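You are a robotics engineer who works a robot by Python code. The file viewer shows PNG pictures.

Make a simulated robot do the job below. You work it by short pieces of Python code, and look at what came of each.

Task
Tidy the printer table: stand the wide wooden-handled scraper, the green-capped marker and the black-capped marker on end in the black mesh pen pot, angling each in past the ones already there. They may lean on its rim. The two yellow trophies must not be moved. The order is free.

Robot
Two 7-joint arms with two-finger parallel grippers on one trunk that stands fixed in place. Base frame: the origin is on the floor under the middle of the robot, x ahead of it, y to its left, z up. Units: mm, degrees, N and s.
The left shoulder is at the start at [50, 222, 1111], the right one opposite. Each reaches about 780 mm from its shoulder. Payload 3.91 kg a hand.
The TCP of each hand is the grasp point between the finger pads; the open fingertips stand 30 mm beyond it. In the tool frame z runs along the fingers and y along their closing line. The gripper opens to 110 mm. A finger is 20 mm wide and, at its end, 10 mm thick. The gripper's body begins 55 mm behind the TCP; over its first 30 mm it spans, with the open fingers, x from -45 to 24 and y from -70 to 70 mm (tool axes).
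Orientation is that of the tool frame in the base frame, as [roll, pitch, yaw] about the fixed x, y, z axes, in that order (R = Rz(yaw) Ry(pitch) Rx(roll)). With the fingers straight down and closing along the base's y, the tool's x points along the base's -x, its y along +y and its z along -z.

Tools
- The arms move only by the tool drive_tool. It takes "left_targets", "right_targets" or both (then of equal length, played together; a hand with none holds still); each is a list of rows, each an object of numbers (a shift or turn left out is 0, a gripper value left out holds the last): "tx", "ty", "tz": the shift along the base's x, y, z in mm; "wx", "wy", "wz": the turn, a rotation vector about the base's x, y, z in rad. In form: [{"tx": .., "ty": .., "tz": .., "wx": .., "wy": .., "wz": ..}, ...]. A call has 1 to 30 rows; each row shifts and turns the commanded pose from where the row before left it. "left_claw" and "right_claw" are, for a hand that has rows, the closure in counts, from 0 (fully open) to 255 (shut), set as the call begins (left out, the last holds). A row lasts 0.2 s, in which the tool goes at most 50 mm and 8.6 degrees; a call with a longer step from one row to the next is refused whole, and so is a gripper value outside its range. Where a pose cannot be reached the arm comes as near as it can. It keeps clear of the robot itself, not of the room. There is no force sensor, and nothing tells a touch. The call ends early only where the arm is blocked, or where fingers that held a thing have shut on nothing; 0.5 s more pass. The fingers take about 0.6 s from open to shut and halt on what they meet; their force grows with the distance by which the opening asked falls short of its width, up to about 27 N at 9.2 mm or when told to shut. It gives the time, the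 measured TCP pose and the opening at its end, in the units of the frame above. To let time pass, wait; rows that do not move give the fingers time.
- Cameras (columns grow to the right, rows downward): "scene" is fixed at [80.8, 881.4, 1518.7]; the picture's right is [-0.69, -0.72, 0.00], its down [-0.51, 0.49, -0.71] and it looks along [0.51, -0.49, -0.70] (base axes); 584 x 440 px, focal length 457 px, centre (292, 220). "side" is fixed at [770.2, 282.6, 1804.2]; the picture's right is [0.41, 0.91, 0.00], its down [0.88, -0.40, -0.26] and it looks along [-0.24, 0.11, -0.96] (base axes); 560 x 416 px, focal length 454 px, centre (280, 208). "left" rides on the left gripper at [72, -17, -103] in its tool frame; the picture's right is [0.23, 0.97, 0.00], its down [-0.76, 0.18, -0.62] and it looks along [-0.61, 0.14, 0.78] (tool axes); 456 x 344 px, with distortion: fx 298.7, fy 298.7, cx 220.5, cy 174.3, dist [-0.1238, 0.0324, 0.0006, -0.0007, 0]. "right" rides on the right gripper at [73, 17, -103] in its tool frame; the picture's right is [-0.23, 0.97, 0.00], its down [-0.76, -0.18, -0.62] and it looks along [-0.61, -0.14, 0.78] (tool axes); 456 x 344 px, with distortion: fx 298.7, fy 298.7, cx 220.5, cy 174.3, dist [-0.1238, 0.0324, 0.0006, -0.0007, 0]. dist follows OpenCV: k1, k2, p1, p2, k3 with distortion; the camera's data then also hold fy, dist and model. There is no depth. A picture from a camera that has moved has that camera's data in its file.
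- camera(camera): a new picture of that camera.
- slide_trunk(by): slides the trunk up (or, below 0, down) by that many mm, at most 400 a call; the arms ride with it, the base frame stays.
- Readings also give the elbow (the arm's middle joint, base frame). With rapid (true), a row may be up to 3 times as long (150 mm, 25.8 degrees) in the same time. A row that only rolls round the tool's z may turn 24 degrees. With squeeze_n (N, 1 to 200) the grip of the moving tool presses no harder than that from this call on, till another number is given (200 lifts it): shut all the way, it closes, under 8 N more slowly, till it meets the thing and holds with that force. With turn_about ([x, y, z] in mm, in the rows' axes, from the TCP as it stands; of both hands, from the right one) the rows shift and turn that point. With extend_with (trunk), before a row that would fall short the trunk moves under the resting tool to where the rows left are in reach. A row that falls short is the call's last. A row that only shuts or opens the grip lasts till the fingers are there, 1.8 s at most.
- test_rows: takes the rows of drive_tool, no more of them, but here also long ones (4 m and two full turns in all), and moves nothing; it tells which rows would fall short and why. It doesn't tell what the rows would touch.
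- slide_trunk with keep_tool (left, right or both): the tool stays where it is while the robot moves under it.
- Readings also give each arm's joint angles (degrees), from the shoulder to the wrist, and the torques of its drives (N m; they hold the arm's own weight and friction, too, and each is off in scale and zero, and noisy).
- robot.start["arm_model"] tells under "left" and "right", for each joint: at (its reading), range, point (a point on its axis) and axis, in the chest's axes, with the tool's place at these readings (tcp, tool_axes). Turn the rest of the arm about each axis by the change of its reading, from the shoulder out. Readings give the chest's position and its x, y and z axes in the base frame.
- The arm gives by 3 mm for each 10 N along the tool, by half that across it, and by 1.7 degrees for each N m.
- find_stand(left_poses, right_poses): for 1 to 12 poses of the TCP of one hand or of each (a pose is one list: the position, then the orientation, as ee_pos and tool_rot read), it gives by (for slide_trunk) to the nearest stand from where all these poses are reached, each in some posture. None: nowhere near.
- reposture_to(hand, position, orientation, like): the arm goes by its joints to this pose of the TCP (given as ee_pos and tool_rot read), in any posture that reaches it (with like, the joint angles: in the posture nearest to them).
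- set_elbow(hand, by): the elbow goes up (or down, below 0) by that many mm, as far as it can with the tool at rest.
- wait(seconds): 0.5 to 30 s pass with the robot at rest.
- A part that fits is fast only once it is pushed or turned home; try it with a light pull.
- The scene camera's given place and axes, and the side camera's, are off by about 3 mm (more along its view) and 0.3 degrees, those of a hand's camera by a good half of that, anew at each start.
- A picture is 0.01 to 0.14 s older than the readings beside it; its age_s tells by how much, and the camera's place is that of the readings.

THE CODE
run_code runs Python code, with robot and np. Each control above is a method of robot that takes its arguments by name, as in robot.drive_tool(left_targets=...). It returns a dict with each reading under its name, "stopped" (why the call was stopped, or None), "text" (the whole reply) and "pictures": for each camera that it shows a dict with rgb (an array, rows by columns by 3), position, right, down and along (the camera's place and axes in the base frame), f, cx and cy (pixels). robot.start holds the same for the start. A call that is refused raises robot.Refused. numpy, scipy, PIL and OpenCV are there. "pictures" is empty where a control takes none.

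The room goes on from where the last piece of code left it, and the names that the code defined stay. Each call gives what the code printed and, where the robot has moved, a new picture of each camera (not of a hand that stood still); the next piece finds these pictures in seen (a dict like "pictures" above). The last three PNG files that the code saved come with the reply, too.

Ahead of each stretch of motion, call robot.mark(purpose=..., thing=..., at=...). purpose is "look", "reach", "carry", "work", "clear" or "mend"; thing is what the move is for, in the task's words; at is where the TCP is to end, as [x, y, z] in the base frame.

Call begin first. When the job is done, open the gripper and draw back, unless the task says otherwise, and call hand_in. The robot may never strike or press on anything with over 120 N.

Request:
begin()

```text
The code runs in /workdir/runs/start0.
time_s: 0.0
left_ee_pos: [279.9, 378.0, 966.2]
left_tool_rot: [-180.0, 0.0, -180.0]
left_finger_gap: 109.8
left_joint angles: [20.0, 115.1, -23.0, 130.5, 107.6, -74.2, 28.6]
left_joint torques: [3.84, 8.68, 4.47, -1.72, -0.02, 0.01, -0.02]
left_elbow: [24.2, 495.2, 1228.1]
right_ee_pos: [399.9, 49.3, 1073.7]
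right_tool_rot: [-180.0, 0.0, -180.0]
right_finger_gap: 110.1
right_joint angles: [110.5, 4.7, -85.9, 81.7, -70.4, 98.3, -100.8]
right_joint torques: [10.55, 1.73, 8.78, -2.62, 0.02, -0.01, -0.11]
right_elbow: [327.1, -227.8, 1219.3]
trunk travel left (down, up): [-353.0, 130.0]
chest position: [1.2, 0.1, 1110.4]
chest axes: [[1.0, 0.0, 0.0], [0.0, 1.0, 0.0], [0.0, 0.0, 1.0]]
at 0 s; pictures: scene, right, left, side
```

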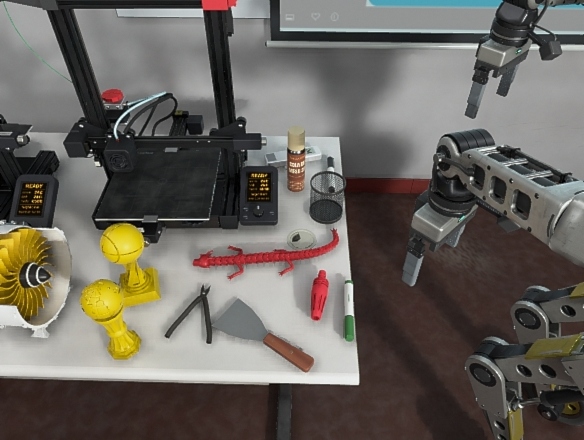

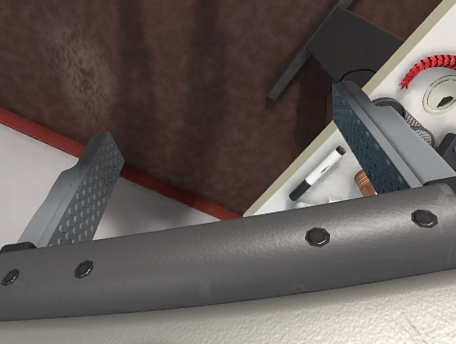

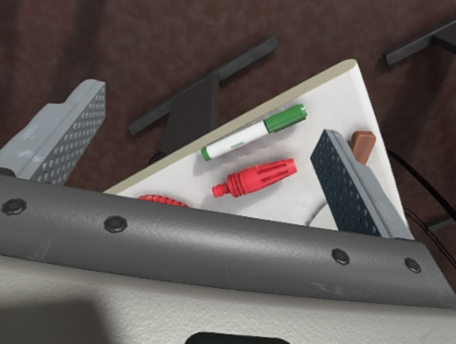

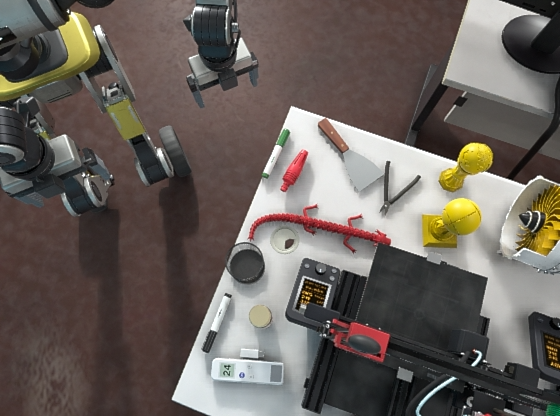

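```python
import numpy as np, cv2, json
from PIL import Image
S=robot.start
print(S.keys())
for k,v in S['pictures'].items():
    print(k,{a:(b if a!='rgb' else b.shape) for a,b in v.items()})
print(json.dumps(S['arm_model']))
def crop(p,x0,y0,x1,y1,s,name,grid=0):
    im=Image.fromarray(p['rgb']).crop((x0,y0,x1,y1)).resize((int((x1-x0)*s),int((y1-y0)*s)),Image.BICUBIC)
    a=np.array(im)
    if grid:
        for x in range((x0//grid+1)*grid,x1,grid):
            X=int((x+0.5-x0)*s); cv2.line(a,(X,0),(X,8),(0,255,255),1); cv2.putText(a,str(x),(X-12,20),0,0.4,(0,160,255),1)
        for y in range((y0//grid+1)*grid,y1,grid):
            Y=int((y+0.5-y0)*s); cv2.line(a,(0,Y),(8,Y),(0,255,255),1); cv2.putText(a,str(y),(10,Y+4),0,0.4,(0,160,255),1)
    Image.fromarray(a).save(name)
P0=S['pictures']
crop(P0['scene'],180,110,380,390,4,'a.png',20)
crop(P0['side'],160,90,440,416,3.5,'b.png',20)
```

```text
dict_keys(['stopped', 'text', 'time_s', 'left_ee_pos', 'left_tool_rot', 'left_finger_gap', 'left_joint angles', 'left_joint torques', 'left_elbow', 'right_ee_pos', 'right_tool_rot', 'right_finger_gap', 'right_joint angles', 'right_joint torques', 'right_elbow', 'trunk travel left (down, up)', 'chest position', 'chest axes', 'pictures', 'arm_model'])
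scene {'position': array([  80.8,  881.4, 1518.7]), 'right': array([-0.6905, -0.7234,  0.    ]), 'down': array([-0.5098,  0.4867, -0.7094]), 'along': array([ 0.5131, -0.4898, -0.7048]), 'f': 456.8, 'cx': 292.0, 'cy': 220.0, 'age_s': 0.104, 'rgb': (440, 584, 3)}
right {'position': array([ 328.1,   66.3, 1178.2]), 'right': array([ 2.270e-01,  9.739e-01, -6.000e-04]), 'down': array([ 0.7617, -0.1772,  0.6232]), 'along': array([ 0.6068, -0.1419, -0.7821]), 'f': 298.7, 'cx': 220.5, 'cy': 174.3, 'fy': 298.7, 'dist': array([-0.1238,  0.0324,  0.0006, -0.0007,  0.    ]), 'model': 'radial', 'age_s': 0.054, 'rgb': (344, 456, 3)}
left {'position': array([ 207. ,  360.4, 1069. ]), 'right': array([-0.227 ,  0.9739, -0.    ]), 'down': array([0.7616, 0.1776, 0.6233]), 'along': array([ 0.607 ,  0.1415, -0.7819]), 'f': 298.7, 'cx': 220.5, 'cy': 174.3, 'fy': 298.7, 'dist': array([-0.1238,  0.0324,  0.0006, -0.0007,  0.    ]), 'model': 'radial', 'age_s': 0.035, 'rgb': (344, 456, 3)}
side {'position': array([ 770.2,  282.6, 1804.2]), 'right': array([0.4132, 0.9107, 0.    ]), 'down': array([ 0.8786, -0.3986, -0.2629]), 'along': array([-0.2394,  0.1086, -0.9648]), 'f': 453.6, 'cx': 280.0, 'cy': 208.0, 'age_s': 0.094, 'rgb': (416, 560, 3)}
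{"left": {"at": [20.0, 115.11, -23.02, 130.46, 107.62, -74.2, 28.64], "range": [[-66.0, 170.0], [-23.0, 147.0], [-147.0, 147.0], [2.0, 144.0], [-164.0, 164.0], [-115.0, 115.0], [-172.0, 172.0]], "point": [[50.0, 157.8, 0.0], [50.0, 222.2, 0.0], [37.0, 303.1, 35.6], [26.5, 495.0, 118.3], [114.9, 468.4, 99.1], [280.3, 378.1, 45.7], [280.3, 378.1, -9.3]], "axis": [[0.0, -1.0, 0.0], [0.9397, 0.0, 0.342], [0.1451, -0.9055, -0.3988], [-0.0824, 0.3906, -0.9169], [-0.8443, 0.4614, 0.2724], [-0.4797, -0.8774, -0.0006], [-0.0002, -0.0006, 1.0]], "slides": [false, false, false, false, false, false, false], "tcp": [280.3, 378.2, -144.3], "tool_axes": [[-1.0, 0.0005, -0.0002], [0.0005, 1.0, 0.0006], [0.0002, 0.0006, -1.0]]}, "right": {"at": [110.54, 4.66, -85.92, 81.74, -70.38, 98.28, -100.76], "range": [[-66.0, 170.0], [-23.0, 147.0], [-147.0, 147.0], [2.0, 144.0], [-164.0, 164.0], [-115.0, 115.0], [-172.0, 172.0]], "point": [[50.0, -157.8, 0.0], [50.0, -222.2, 0.0], [133.3, -229.5, 31.2], [328.8, -226.5, 106.0], [364.1, -141.4, 125.9], [400.2, 49.0, 154.2], [400.2, 49.0, 99.2]], "axis": [[0.0, -1.0, 0.0], [0.3509, 0.0, -0.9364], [0.9333, -0.0812, 0.3497], [-0.3554, -0.0708, 0.932], [0.1845, 0.9722, 0.1443], [-0.9825, 0.1865, -0.0001], [0.0002, 0.0002, -1.0]], "slides": [false, false, false, false, false, false, false], "tcp": [400.3, 49.0, -35.8], "tool_axes": [[-1.0, -0.0002, -0.0002], [-0.0002, 1.0, 0.0002], [0.0002, 0.0002, -1.0]]}}
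at 0 s; pictures: a.png, b.png
```

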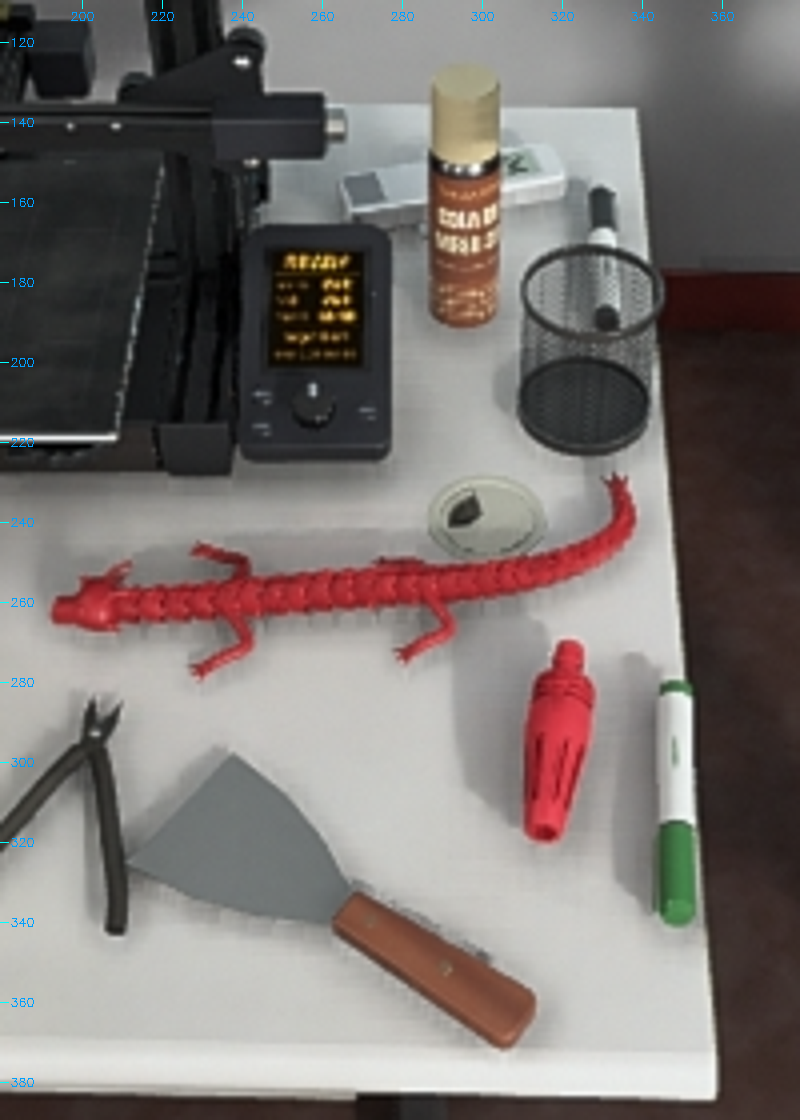

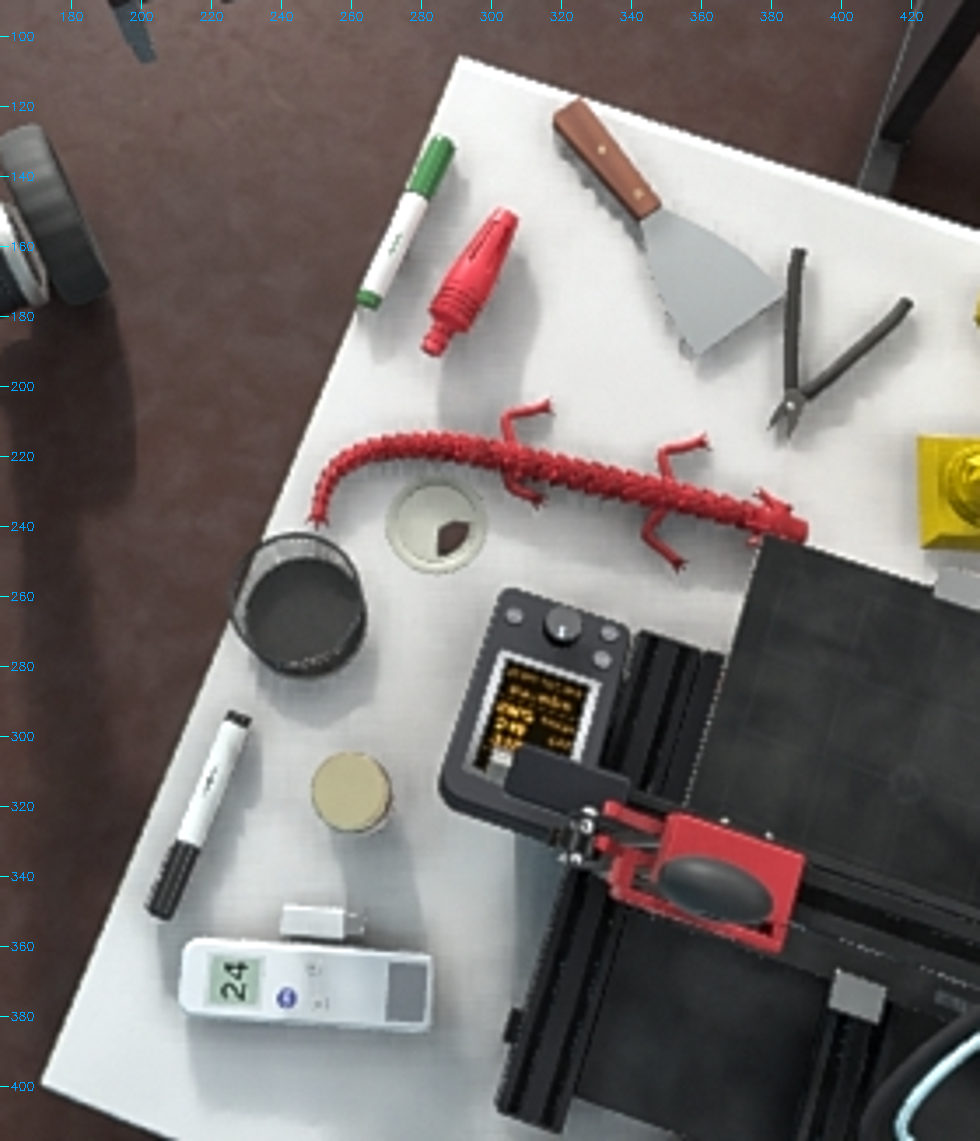

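```python
def ray(p,u,v):
    if 'dist' in p:
        K=np.array([[p['f'],0,p['cx']],[0,p['fy'],p['cy']],[0,0,1]])
        x,y=cv2.undistortPoints(np.array([[[u,v]]],float),K,np.array(p['dist'])).ravel()
    else:
        x,y=(u-p['cx'])/p['f'],(v-p['cy'])/p['f']
    d=p['along']+x*p['right']+y*p['down']
    return np.array(p['position'],float),d/np.linalg.norm(d)
def tri(*rs):
    A=np.zeros((3,3));b=np.zeros(3)
    for o,d in rs:
        M=np.eye(3)-np.outer(d,d);A+=M;b+=M@o
    x=np.linalg.solve(A,b)
    return x.round(1),[round(float(np.linalg.norm(np.cross(x-o,d))),1) for o,d in rs]
def onz(p,u,v,z):
    o,d=ray(p,u,v); return o+d*(z-o[2])/d[2]
def proj(p,X):
    X=np.atleast_2d(X)-p['position']
    z=X@p['along'];x=X@p['right']/z;y=X@p['down']/z
    if 'dist' in p:
        k1,k2,p1,p2,k3=p['dist'];r=x*x+y*y;f=1+k1*r+k2*r*r
        x,y=x*f+2*p1*x*y+p2*(r+2*x*x),y*f+p1*(r+2*y*y)+2*p2*x*y
    return np.c_[x*p['f']+p['cx'],y*p['f']+p['cy']]
A=lambda X,Y:ray(P0['scene'],180+X/4,110+Y/4)
B=lambda X,Y:ray(P0['side'],160+X/3.5,90+Y/3.5)
np.set_printoptions(suppress=True,precision=2)
for n,a,b in [('corner near',(717,1075),(459,57)),('corner far',(637,108),(41,1083)),
 ('blade1',(232,750),(695,357)),('blade2',(128,862),(786,294)),('rivet1',(446,967),(601,149)),('rivet2',(371,918),(640,195)),
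 ('green cap end',(679,915),(444,140)),('green tail',(676,684),(366,304)),('green capline',(677,825),(418,195)),
 ('black cap end',(601,190),(160,914)),('black tail',(607,320),(239,714)),
 ('pot rim',(592,291),(297,599)),('pot bottom',(584,405),(306,616)),('can top',(466,84),(350,791))]:
    print(n,tri(A(*a),B(*b)))
crop(P0['scene'],295,150,360,235,12,'a.png',10)
crop(P0['side'],195,230,280,360,8,'b.png',10)
crop(P0['left'],180,50,400,240,4.5,'c.png',20)
```

```text
corner near (array([271.9, 537.7, 749. ]), [2.4, 2.4])
corner far (array([800.1,   7.4, 745.3]), [3.4, 3.4])
blade1 (array([550.9, 587.2, 758.7]), [2.9, 2.9])
blade2 (array([535.5, 664.9, 758.4]), [4.0, 4.0])
rivet1 (array([386.6, 594.8, 765.4]), [2.9, 2.9])
rivet2 (array([429.1, 603.5, 765.7]), [3.8, 3.8])
green cap end (array([332.4, 496.8, 761.9]), [3.1, 3.1])
green tail (array([422.5, 396.1, 761.7]), [3.0, 3.0])
green capline (array([364.4, 462. , 764.8]), [3.0, 3.0])
black cap end (array([738.1, 114.3, 760.2]), [3.5, 3.5])
black tail (array([644.7, 207.7, 757.9]), [2.6, 2.6])
pot rim (array([605.2, 271.8, 843.2]), [3.4, 3.4])
pot bottom (array([603.5, 272.5, 754.7]), [2.7, 2.7])
can top (array([725.7, 256.8, 917.7]), [4.0, 4.0])
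at 0 s; pictures: a.png, b.png, c.png
```

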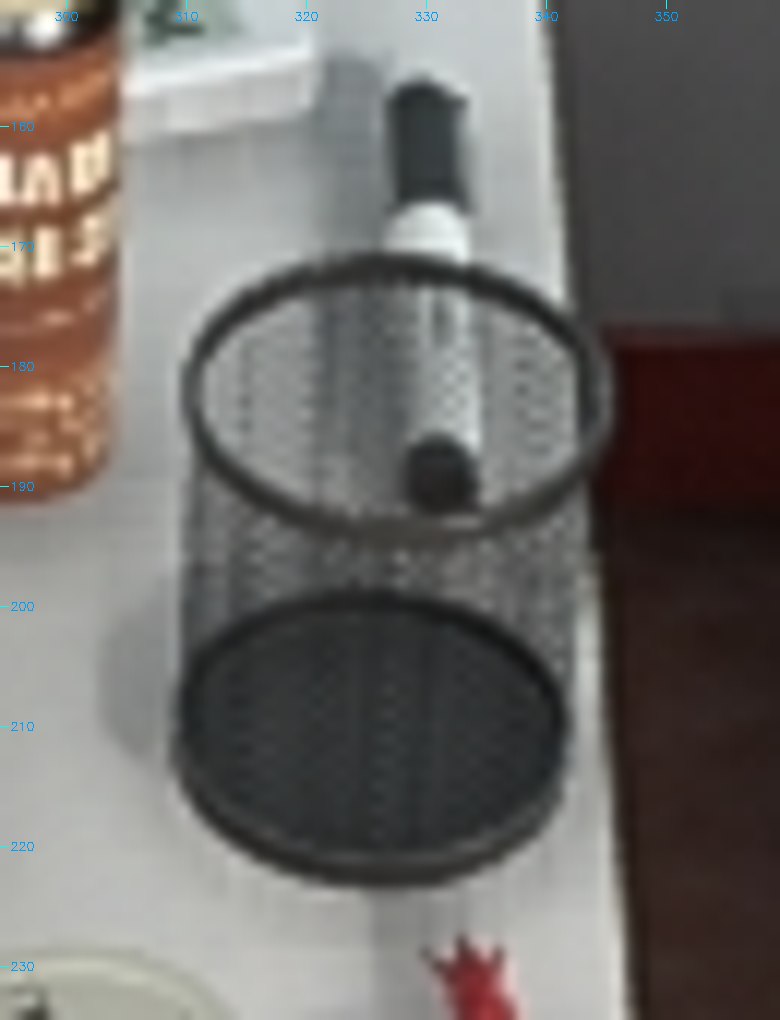

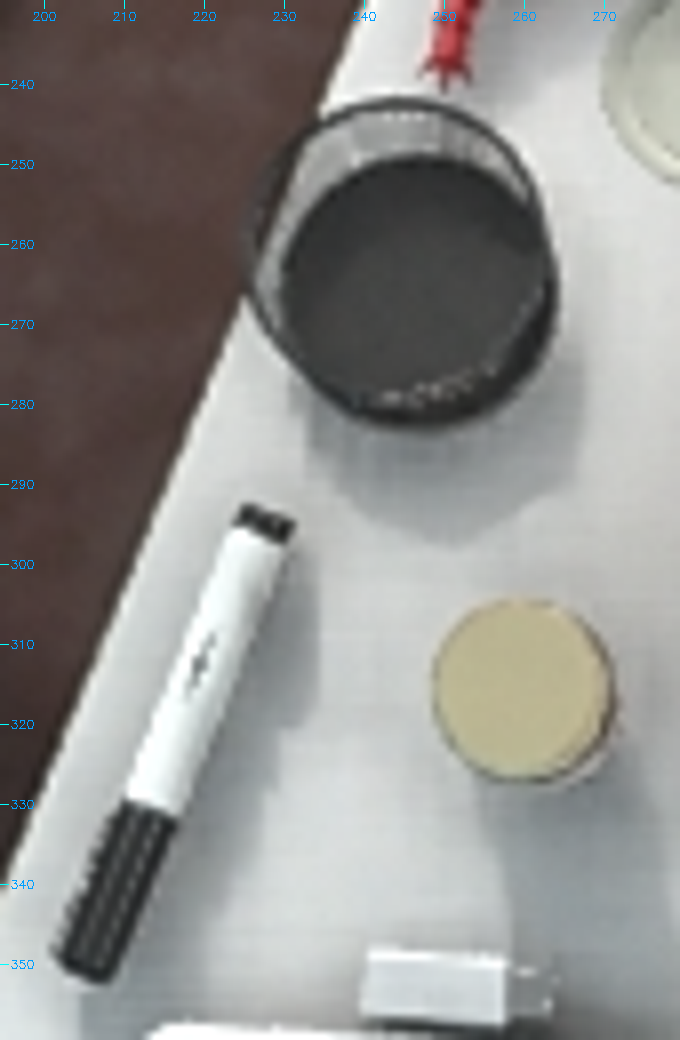

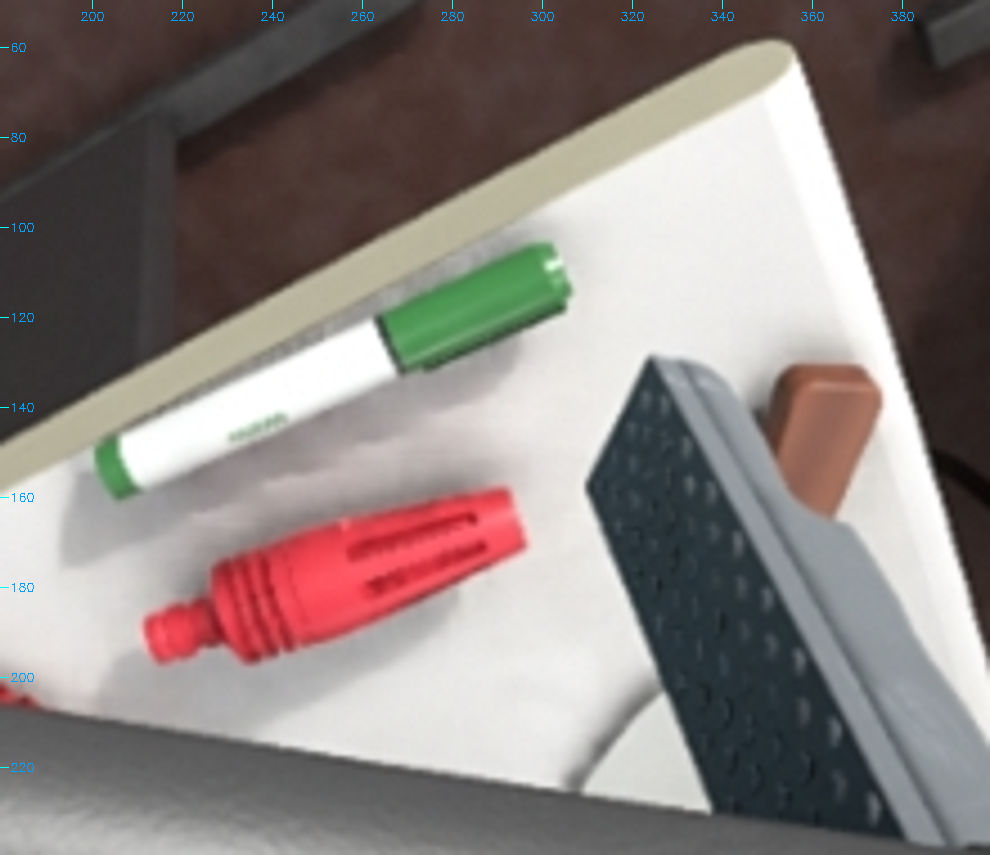

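```python
crop(P0['scene'],455,0,584,130,8,'a.png',10)
crop(P0['scene'],390,115,520,295,6,'b.png',10)
crop(P0['side'],0,0,280,230,4,'c.png',20)
```

```text
at 0 s; pictures: a.png, b.png, c.png
```

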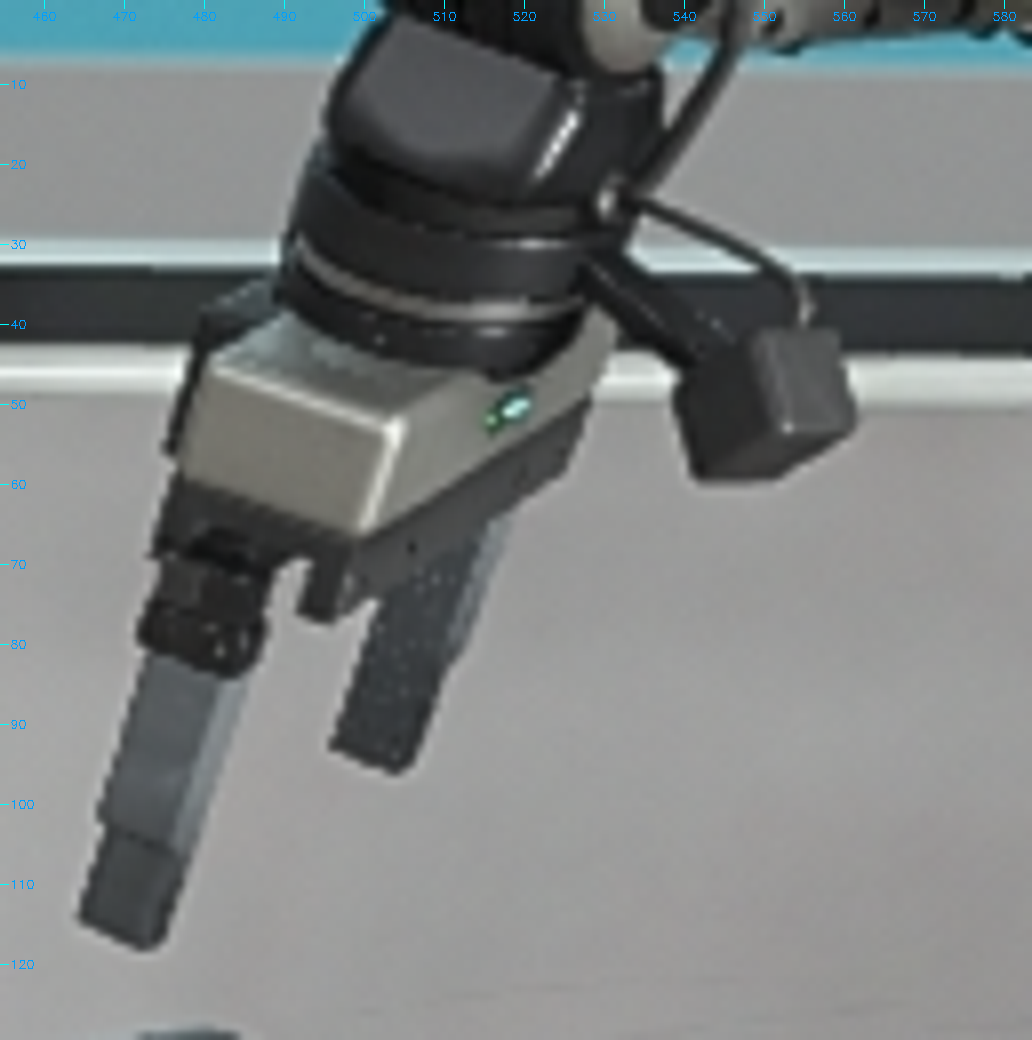

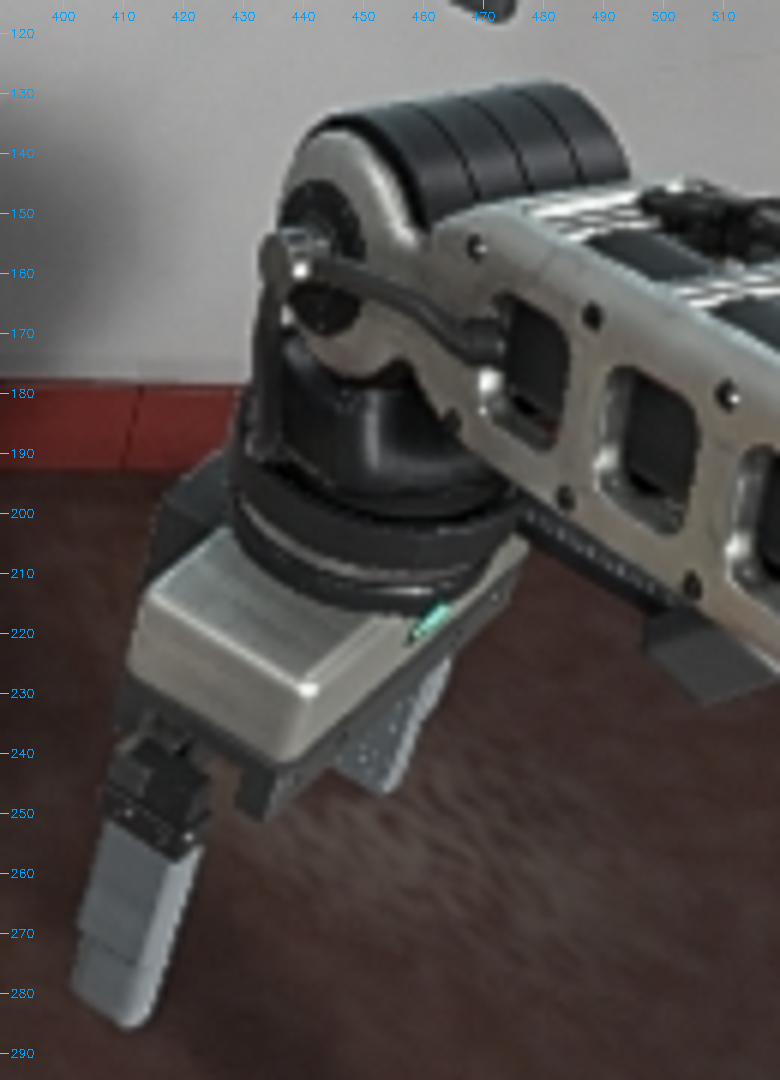

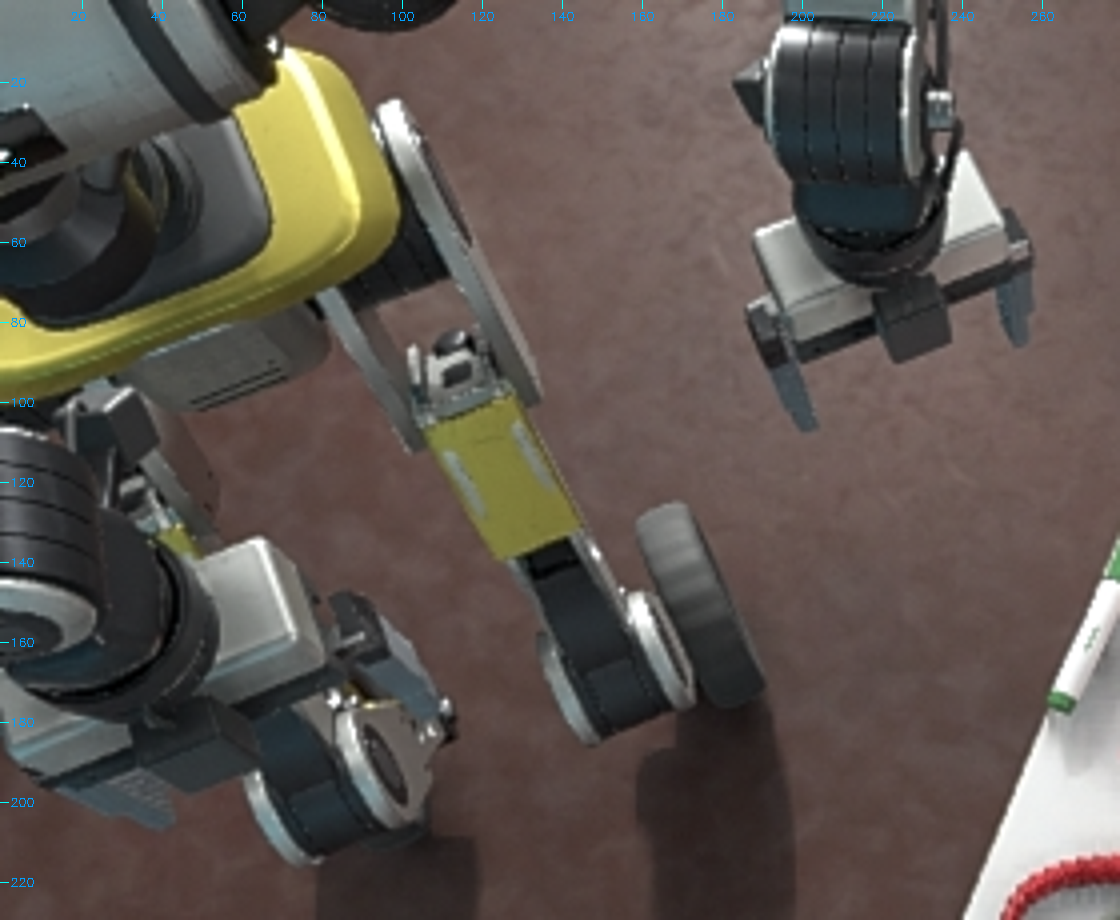

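```python
from scipy.spatial.transform import Rotation as Ro
import itertools
def Rm(rpy): return Ro.from_euler('xyz',rpy,degrees=True).as_matrix()
def rpy(R): return Ro.from_matrix(R).as_euler('xyz',degrees=True)
def box_edges(lo,hi):
    c=np.array(list(itertools.product(*zip(lo,hi))),float);E=[]
    for i in range(8):
        for j in range(i):
            if (c[i]!=c[j]).sum()==1:E.append(np.array([c[i],c[j]]))
    return E
def circ(c,r,n=40):
    t=np.linspace(0,2*np.pi,n);return np.array(c)+np.c_[r*np.cos(t),r*np.sin(t),0*t]
def grip_lines(gap):
    g=gap/2
    return box_edges([-10,g,-40],[10,g+10,30])+box_edges([-10,-g-10,-40],[10,-g,30])+box_edges([-24,-57,-102],[24,57,-55])+box_edges([-45,-16,-102],[-24,16,-65])+[circ([0,0,-110],32)]
def overlay(p,lines,x0,y0,x1,y1,s,name,col=(0,255,0)):
    a=np.array(Image.fromarray(p['rgb']).crop((x0,y0,x1,y1)).resize((int((x1-x0)*s),int((y1-y0)*s)),Image.BICUBIC))
    for L in lines:
        q=(proj(p,L)-[x0,y0])*s
        cv2.polylines(a,[(q*16).astype(np.int32)],False,col,1,cv2.LINE_AA,4)
    Image.fromarray(a).save(name)
Ls=[]
for h in('left','right'):
    R=Rm(S[h+'_tool_rot']);t=np.array(S[h+'_ee_pos'])
    Ls+=[l@R.T+t for l in grip_lines(110)]
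overlay(P0['scene'],Ls,455,0,584,130,8,'a.png')
overlay(P0['scene'],Ls,390,165,520,295,8,'b.png')
overlay(P0['side'],Ls,0,0,280,230,4,'c.png')
```

```text
at 0 s; pictures: a.png, b.png, c.png
```

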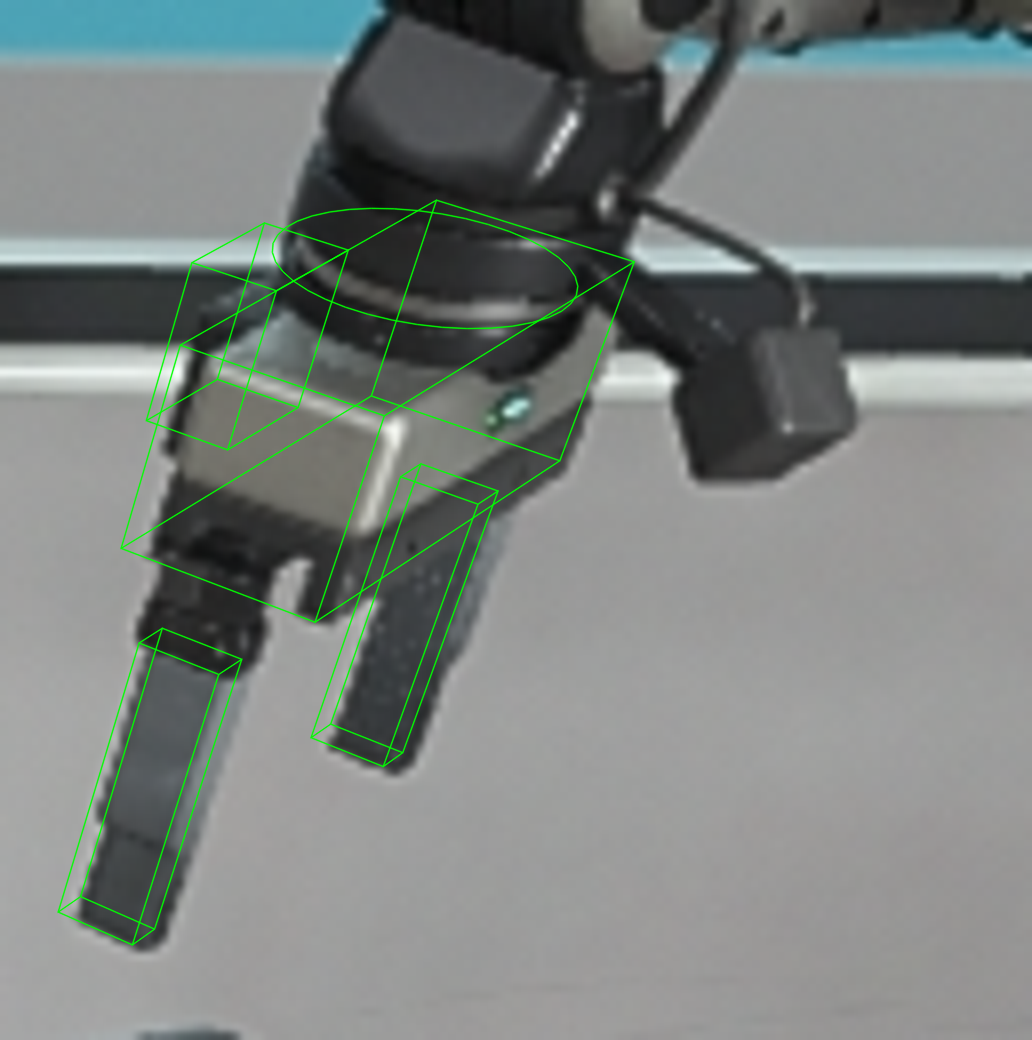

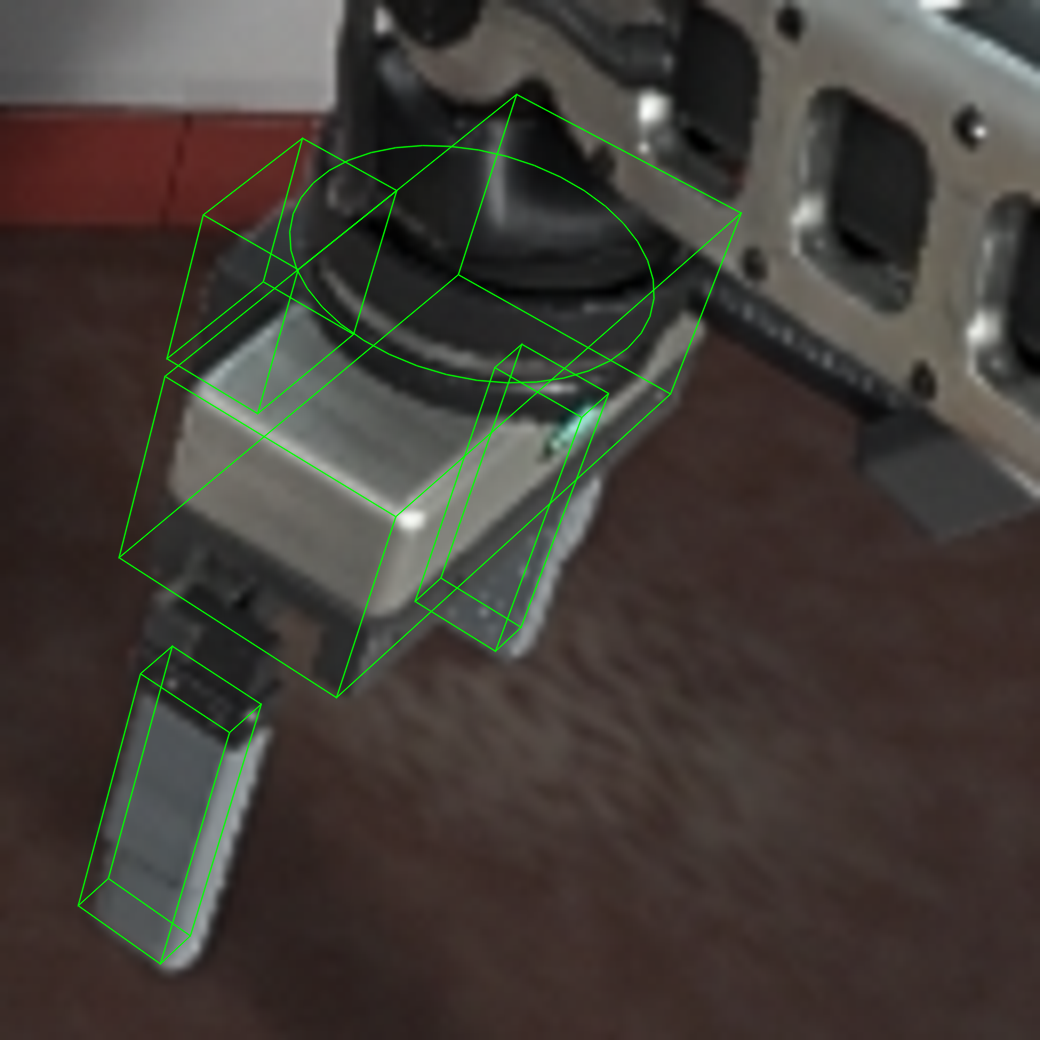

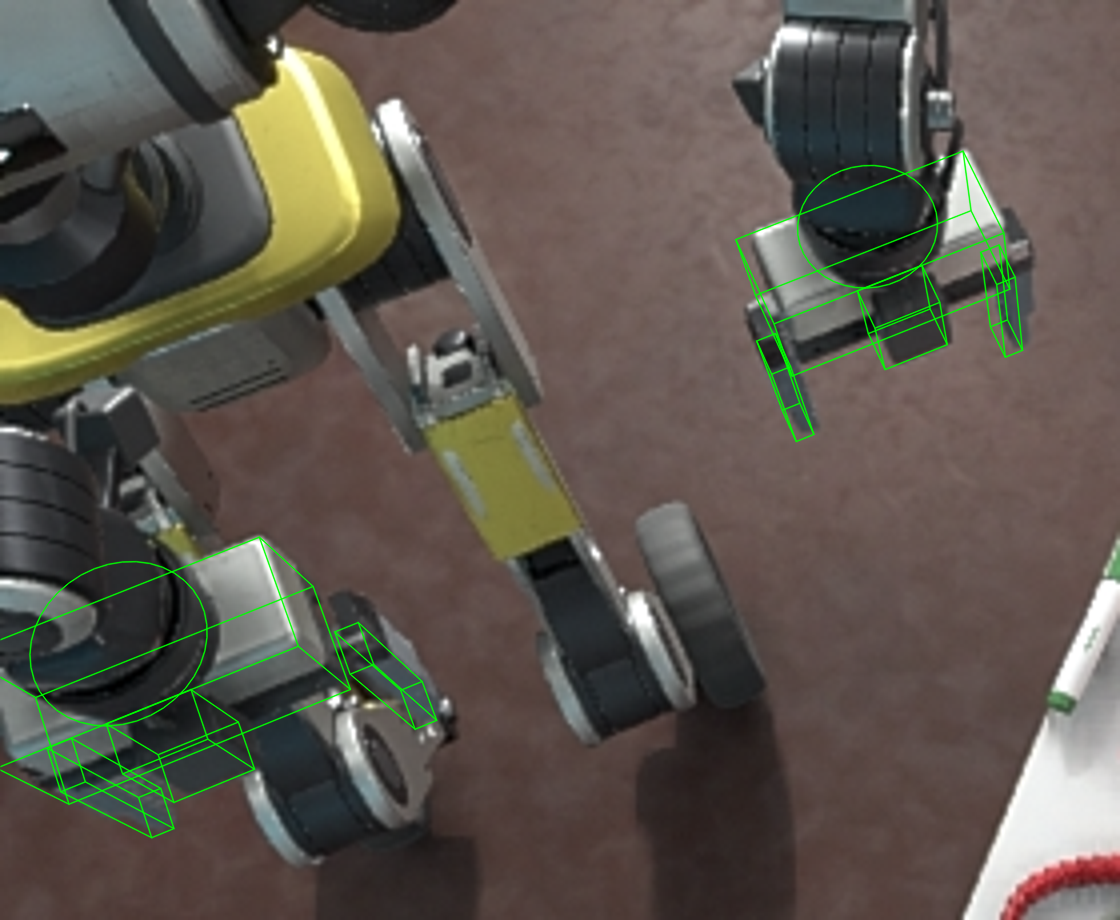

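```python
crop(P0['scene'],200,260,370,390,6,'a.png',10)
crop(P0['side'],250,95,400,205,7,'b.png',10)
crop(P0['right'],230,40,456,230,4.5,'c.png',20)
```

```text
at 0 s; pictures: a.png, b.png, c.png
```

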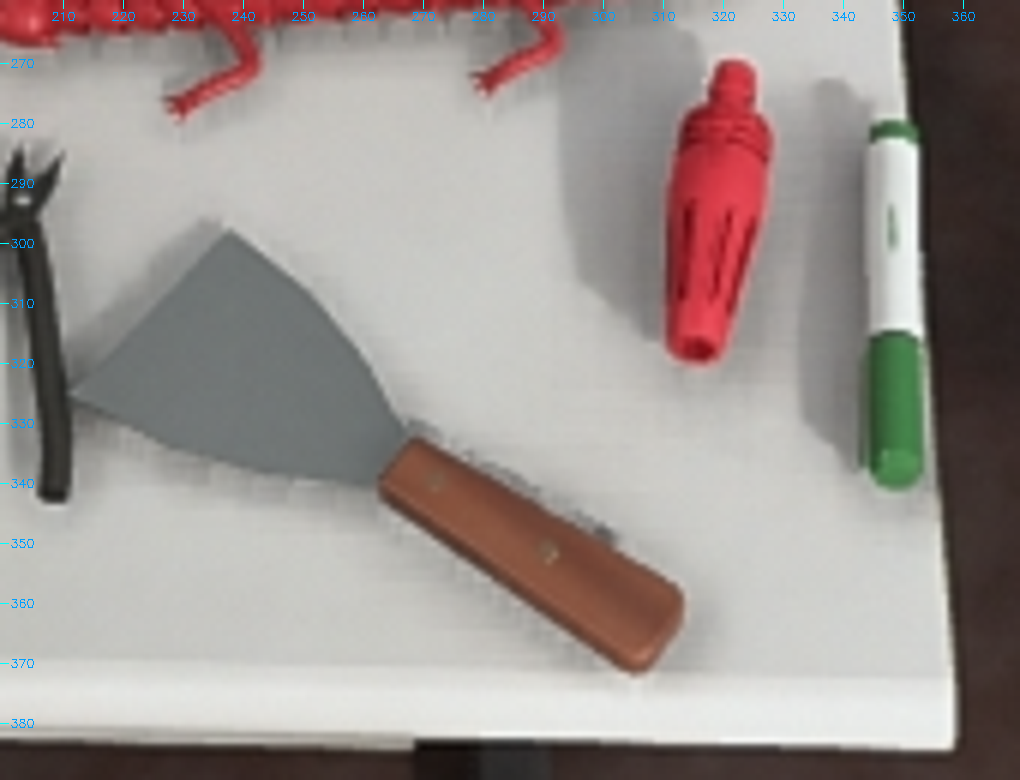

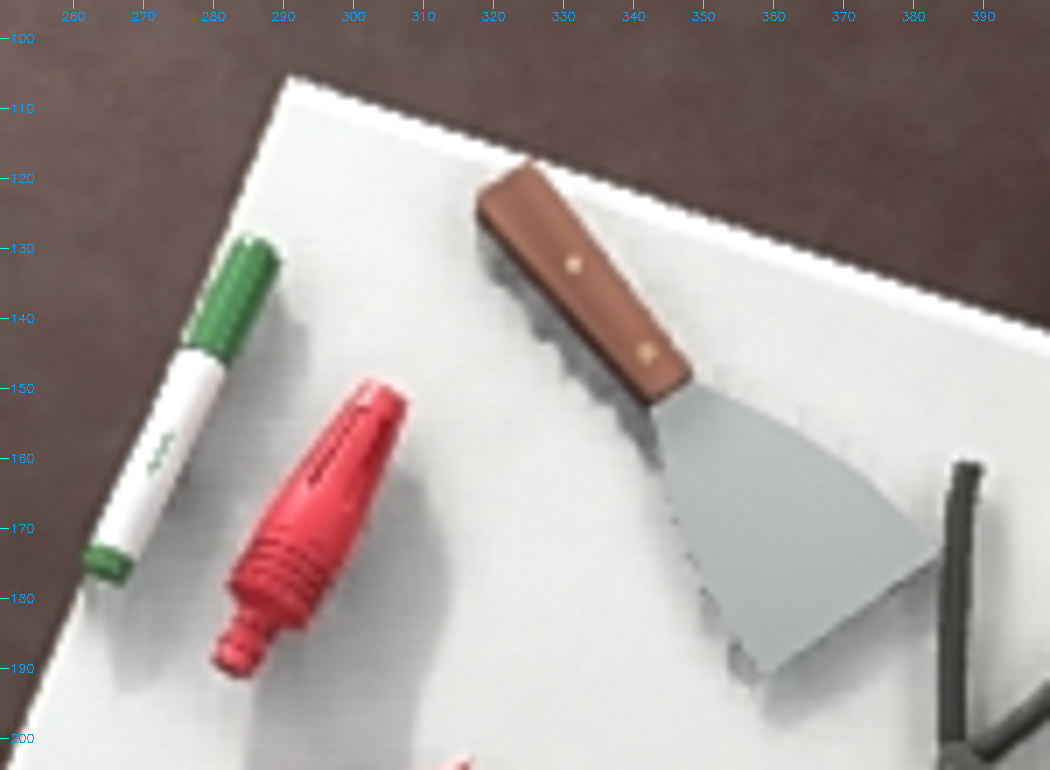

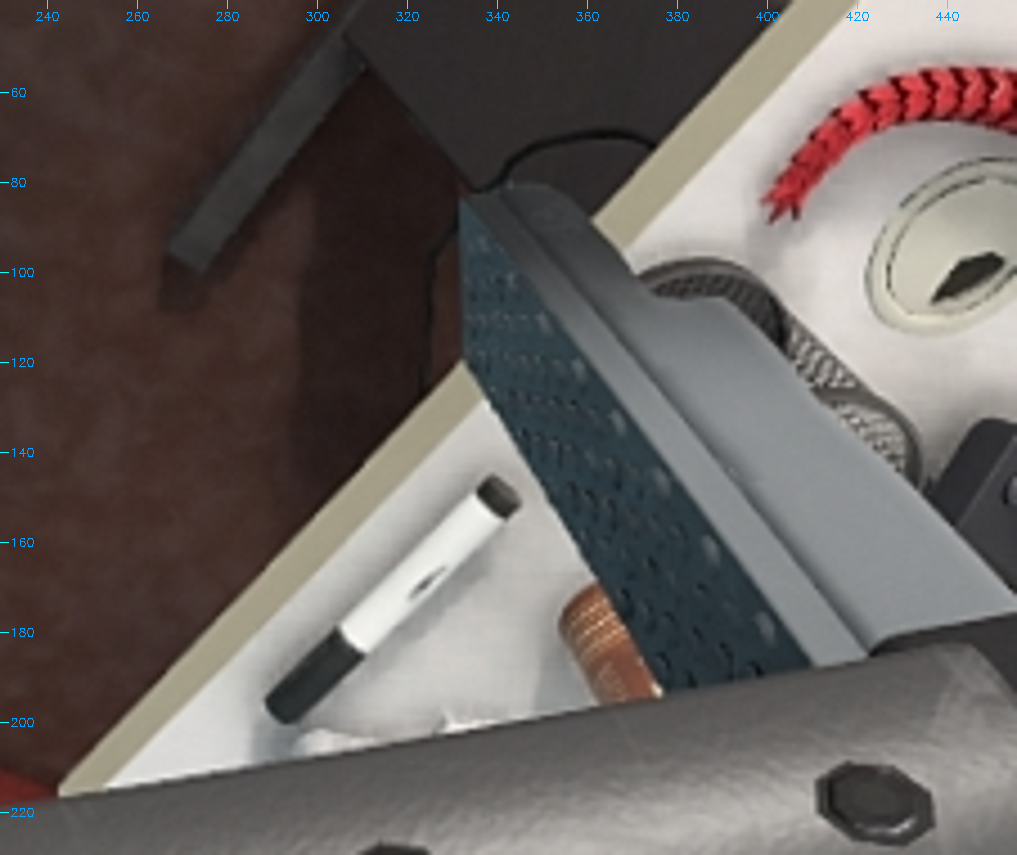

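```python
from scipy.optimize import least_squares
a6=lambda X,Y:('scene',200+X/6,260+Y/6)
b7=lambda X,Y:('side',250+X/7,95+Y/7)
a12=lambda X,Y:('scene',295+X/12,150+Y/12)
b8=lambda X,Y:('side',195+X/8,230+Y/8)
l45=lambda X,Y:('left',180+X/4.5,50+Y/4.5)
r45=lambda X,Y:('right',230+X/4.5,40+Y/4.5)
a4=lambda X,Y:('scene',180+X/4,110+Y/4)
b35=lambda X,Y:('side',160+X/3.5,90+Y/3.5)
F={'glabel':[a6(893,226),b7(160,453),l45(258,428)],
'gcap':[a6(897,468),b7(261,243),l45(561,270)],
'gtail':[b7(104,577),l45(103,472)],
'riv1':[a6(548,551),b7(573,264)],'riv2':[a6(436,481),b7(647,352)],
'bl1':[a6(230,229),b7(757,679)],'bl2':[a6(68,397),b7(944,550)],
'blabel':[a12(441,320),b8(201,662),r45(427,583)],
'btail':[a12(441,476),b8(268,513),r45(505,490)],
'bcap':[b8(80,974),r45(275,714)],
'rim':[a12(398,399),b8(397,248)],
'foot1':[a6(172,107),b35(707,441)],'foot2':[a6(479,84),b35(550,405)],
'cantop':[a4(466,84),b8(521,689)],
'dtail':[a12(465,950),b8(444,78),r45(780,212)]}
tl=np.array(S['left_ee_pos']);tr=np.array(S['right_ee_pos'])
K=[(tl+[0,62,29],('scene',390+136/8,165+948/8)),(tr+[0,62,29],('scene',455+115/8,933/8)),(tr+[0,-55,30],('scene',455+366/8,761/8)),
 (tl+[10,-59,29],('side',810/4,430/4)),(tl+[10,59,29],('side',1020/4,346/4)),(tr+[10,-59,29],('side',168/4,825/4))]
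names=list(F);cams=['scene','side','left','right']
def adj(p,v):
    q=dict(p);R=Ro.from_rotvec(np.radians(v[3:])).as_matrix()
    q['position']=p['position']+v[:3]
    for k in('right','down','along'):q[k]=R@p[k]
    return q
X0=np.array([tri(*[ray(P0[c],u,v) for c,u,v in F[n]])[0] for n in names])
def res(x):
    C={c:adj(P0[c],x[6*i:6*i+6]) for i,c in enumerate(cams)};X=x[24:].reshape(-1,3);r=[]
    for i,c in enumerate(cams):
        s=1 if i<2 else .6
        r+=list(x[6*i:6*i+3]/(3*s))+list(x[6*i+3:6*i+6]/(.25*s))
    for n,P in zip(names,X):
        for c,u,v in F[n]: r+=list((proj(C[c],P)[0]-[u,v])/.45)
    for P,(c,u,v) in K: r+=list((proj(C[c],P)[0]-[u,v])/.6)
    return np.array(r)
so=least_squares(res,np.r_[np.zeros(24),X0.ravel()])
print(so.cost,len(so.fun));print(so.x[:24].reshape(4,6))
ADJ={c:so.x[6*i:6*i+6] for i,c in enumerate(cams)}
C0={c:adj(P0[c],ADJ[c]) for c in cams}
PT=dict(zip(names,so.x[24:].reshape(-1,3)))
for n in names:print(n,PT[n])
for n,f,z in [('h1',b7(476,203),760),('h2',b7(535,158),760),('h3',b7(648,405),762),('h4',b7(693,372),762),('redtip',b7(385,388),765),('redend',b7(228,672),765),('redL',b7(245,540),768),('redR',b7(330,585),768),('edge',b7(235,205),750),('edge',b7(10,765),750),('edge',b8(0,890),750),('edge',b8(240,300),750),('plier',b7(950,470),756),('plier',b7(942,600),756)]:
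    print(n,onz(C0[f[0]],f[1],f[2],z))
L=[circ(PT['rim'],41),circ(PT['rim'],37),circ([*PT['rim'][:2],750],40),circ(PT['cantop'],22.5),circ([*PT['cantop'][:2],750],22.5)]
overlay(C0['scene'],L,275,120,360,235,9,'a.png')
overlay(C0['side'],L,195,230,280,360,8,'b.png')
overlay(C0['right'],L,230,40,456,230,4.5,'c.png')
```

```text
394.67065820261126 106
[[12.32 -0.07 26.95 -1.76  0.8   0.21]
 [ 1.55  1.06 20.04 -0.79  1.   -0.16]
 [10.09  1.59 12.63  0.18 -0.54 -0.13]
 [ 5.57  1.86 14.13  0.28 -0.79 -0.06]]
glabel [385.76 418.59 816.56]
gcap [331.38 477.38 809.69]
gtail [415.34 386.71 801.78]
riv1 [382.13 577.28 812.21]
riv2 [422.27 585.87 811.47]
bl1 [541.82 569.33 802.05]
bl2 [526.55 647.16 801.42]
blabel [663.72 168.29 818.71]
btail [633.84 198.87 811.51]
bcap [724.69 108.34 808.97]
rim [597.23 262.92 894.45]
foot1 [596.98 551.08 799.35]
foot2 [531.74 467.19 802.42]
cantop [716.71 250.12 967.  ]
dtail [544.94 288.92 806.53]
h1 [325.65 571.64 760.  ]
h2 [318.5  599.23 760.  ]
h3 [424.28 592.23 762.  ]
h4 [419.69 612.63 762.  ]
redtip [379.51 508.92 765.  ]
redend [453.17 413.05 765.  ]
redL [412.03 438.59 768.  ]
redR [439.96 458.67 768.  ]
edge [284.29 493.14 750.  ]
edge [447.57 330.71 750.  ]
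edge [691.7  83.6 750. ]
edge [564.72 210.9  750.  ]
plier [490.39 680.49 756.  ]
plier [532.68 654.64 756.  ]
at 0 s; pictures: a.png, b.png, c.png
```

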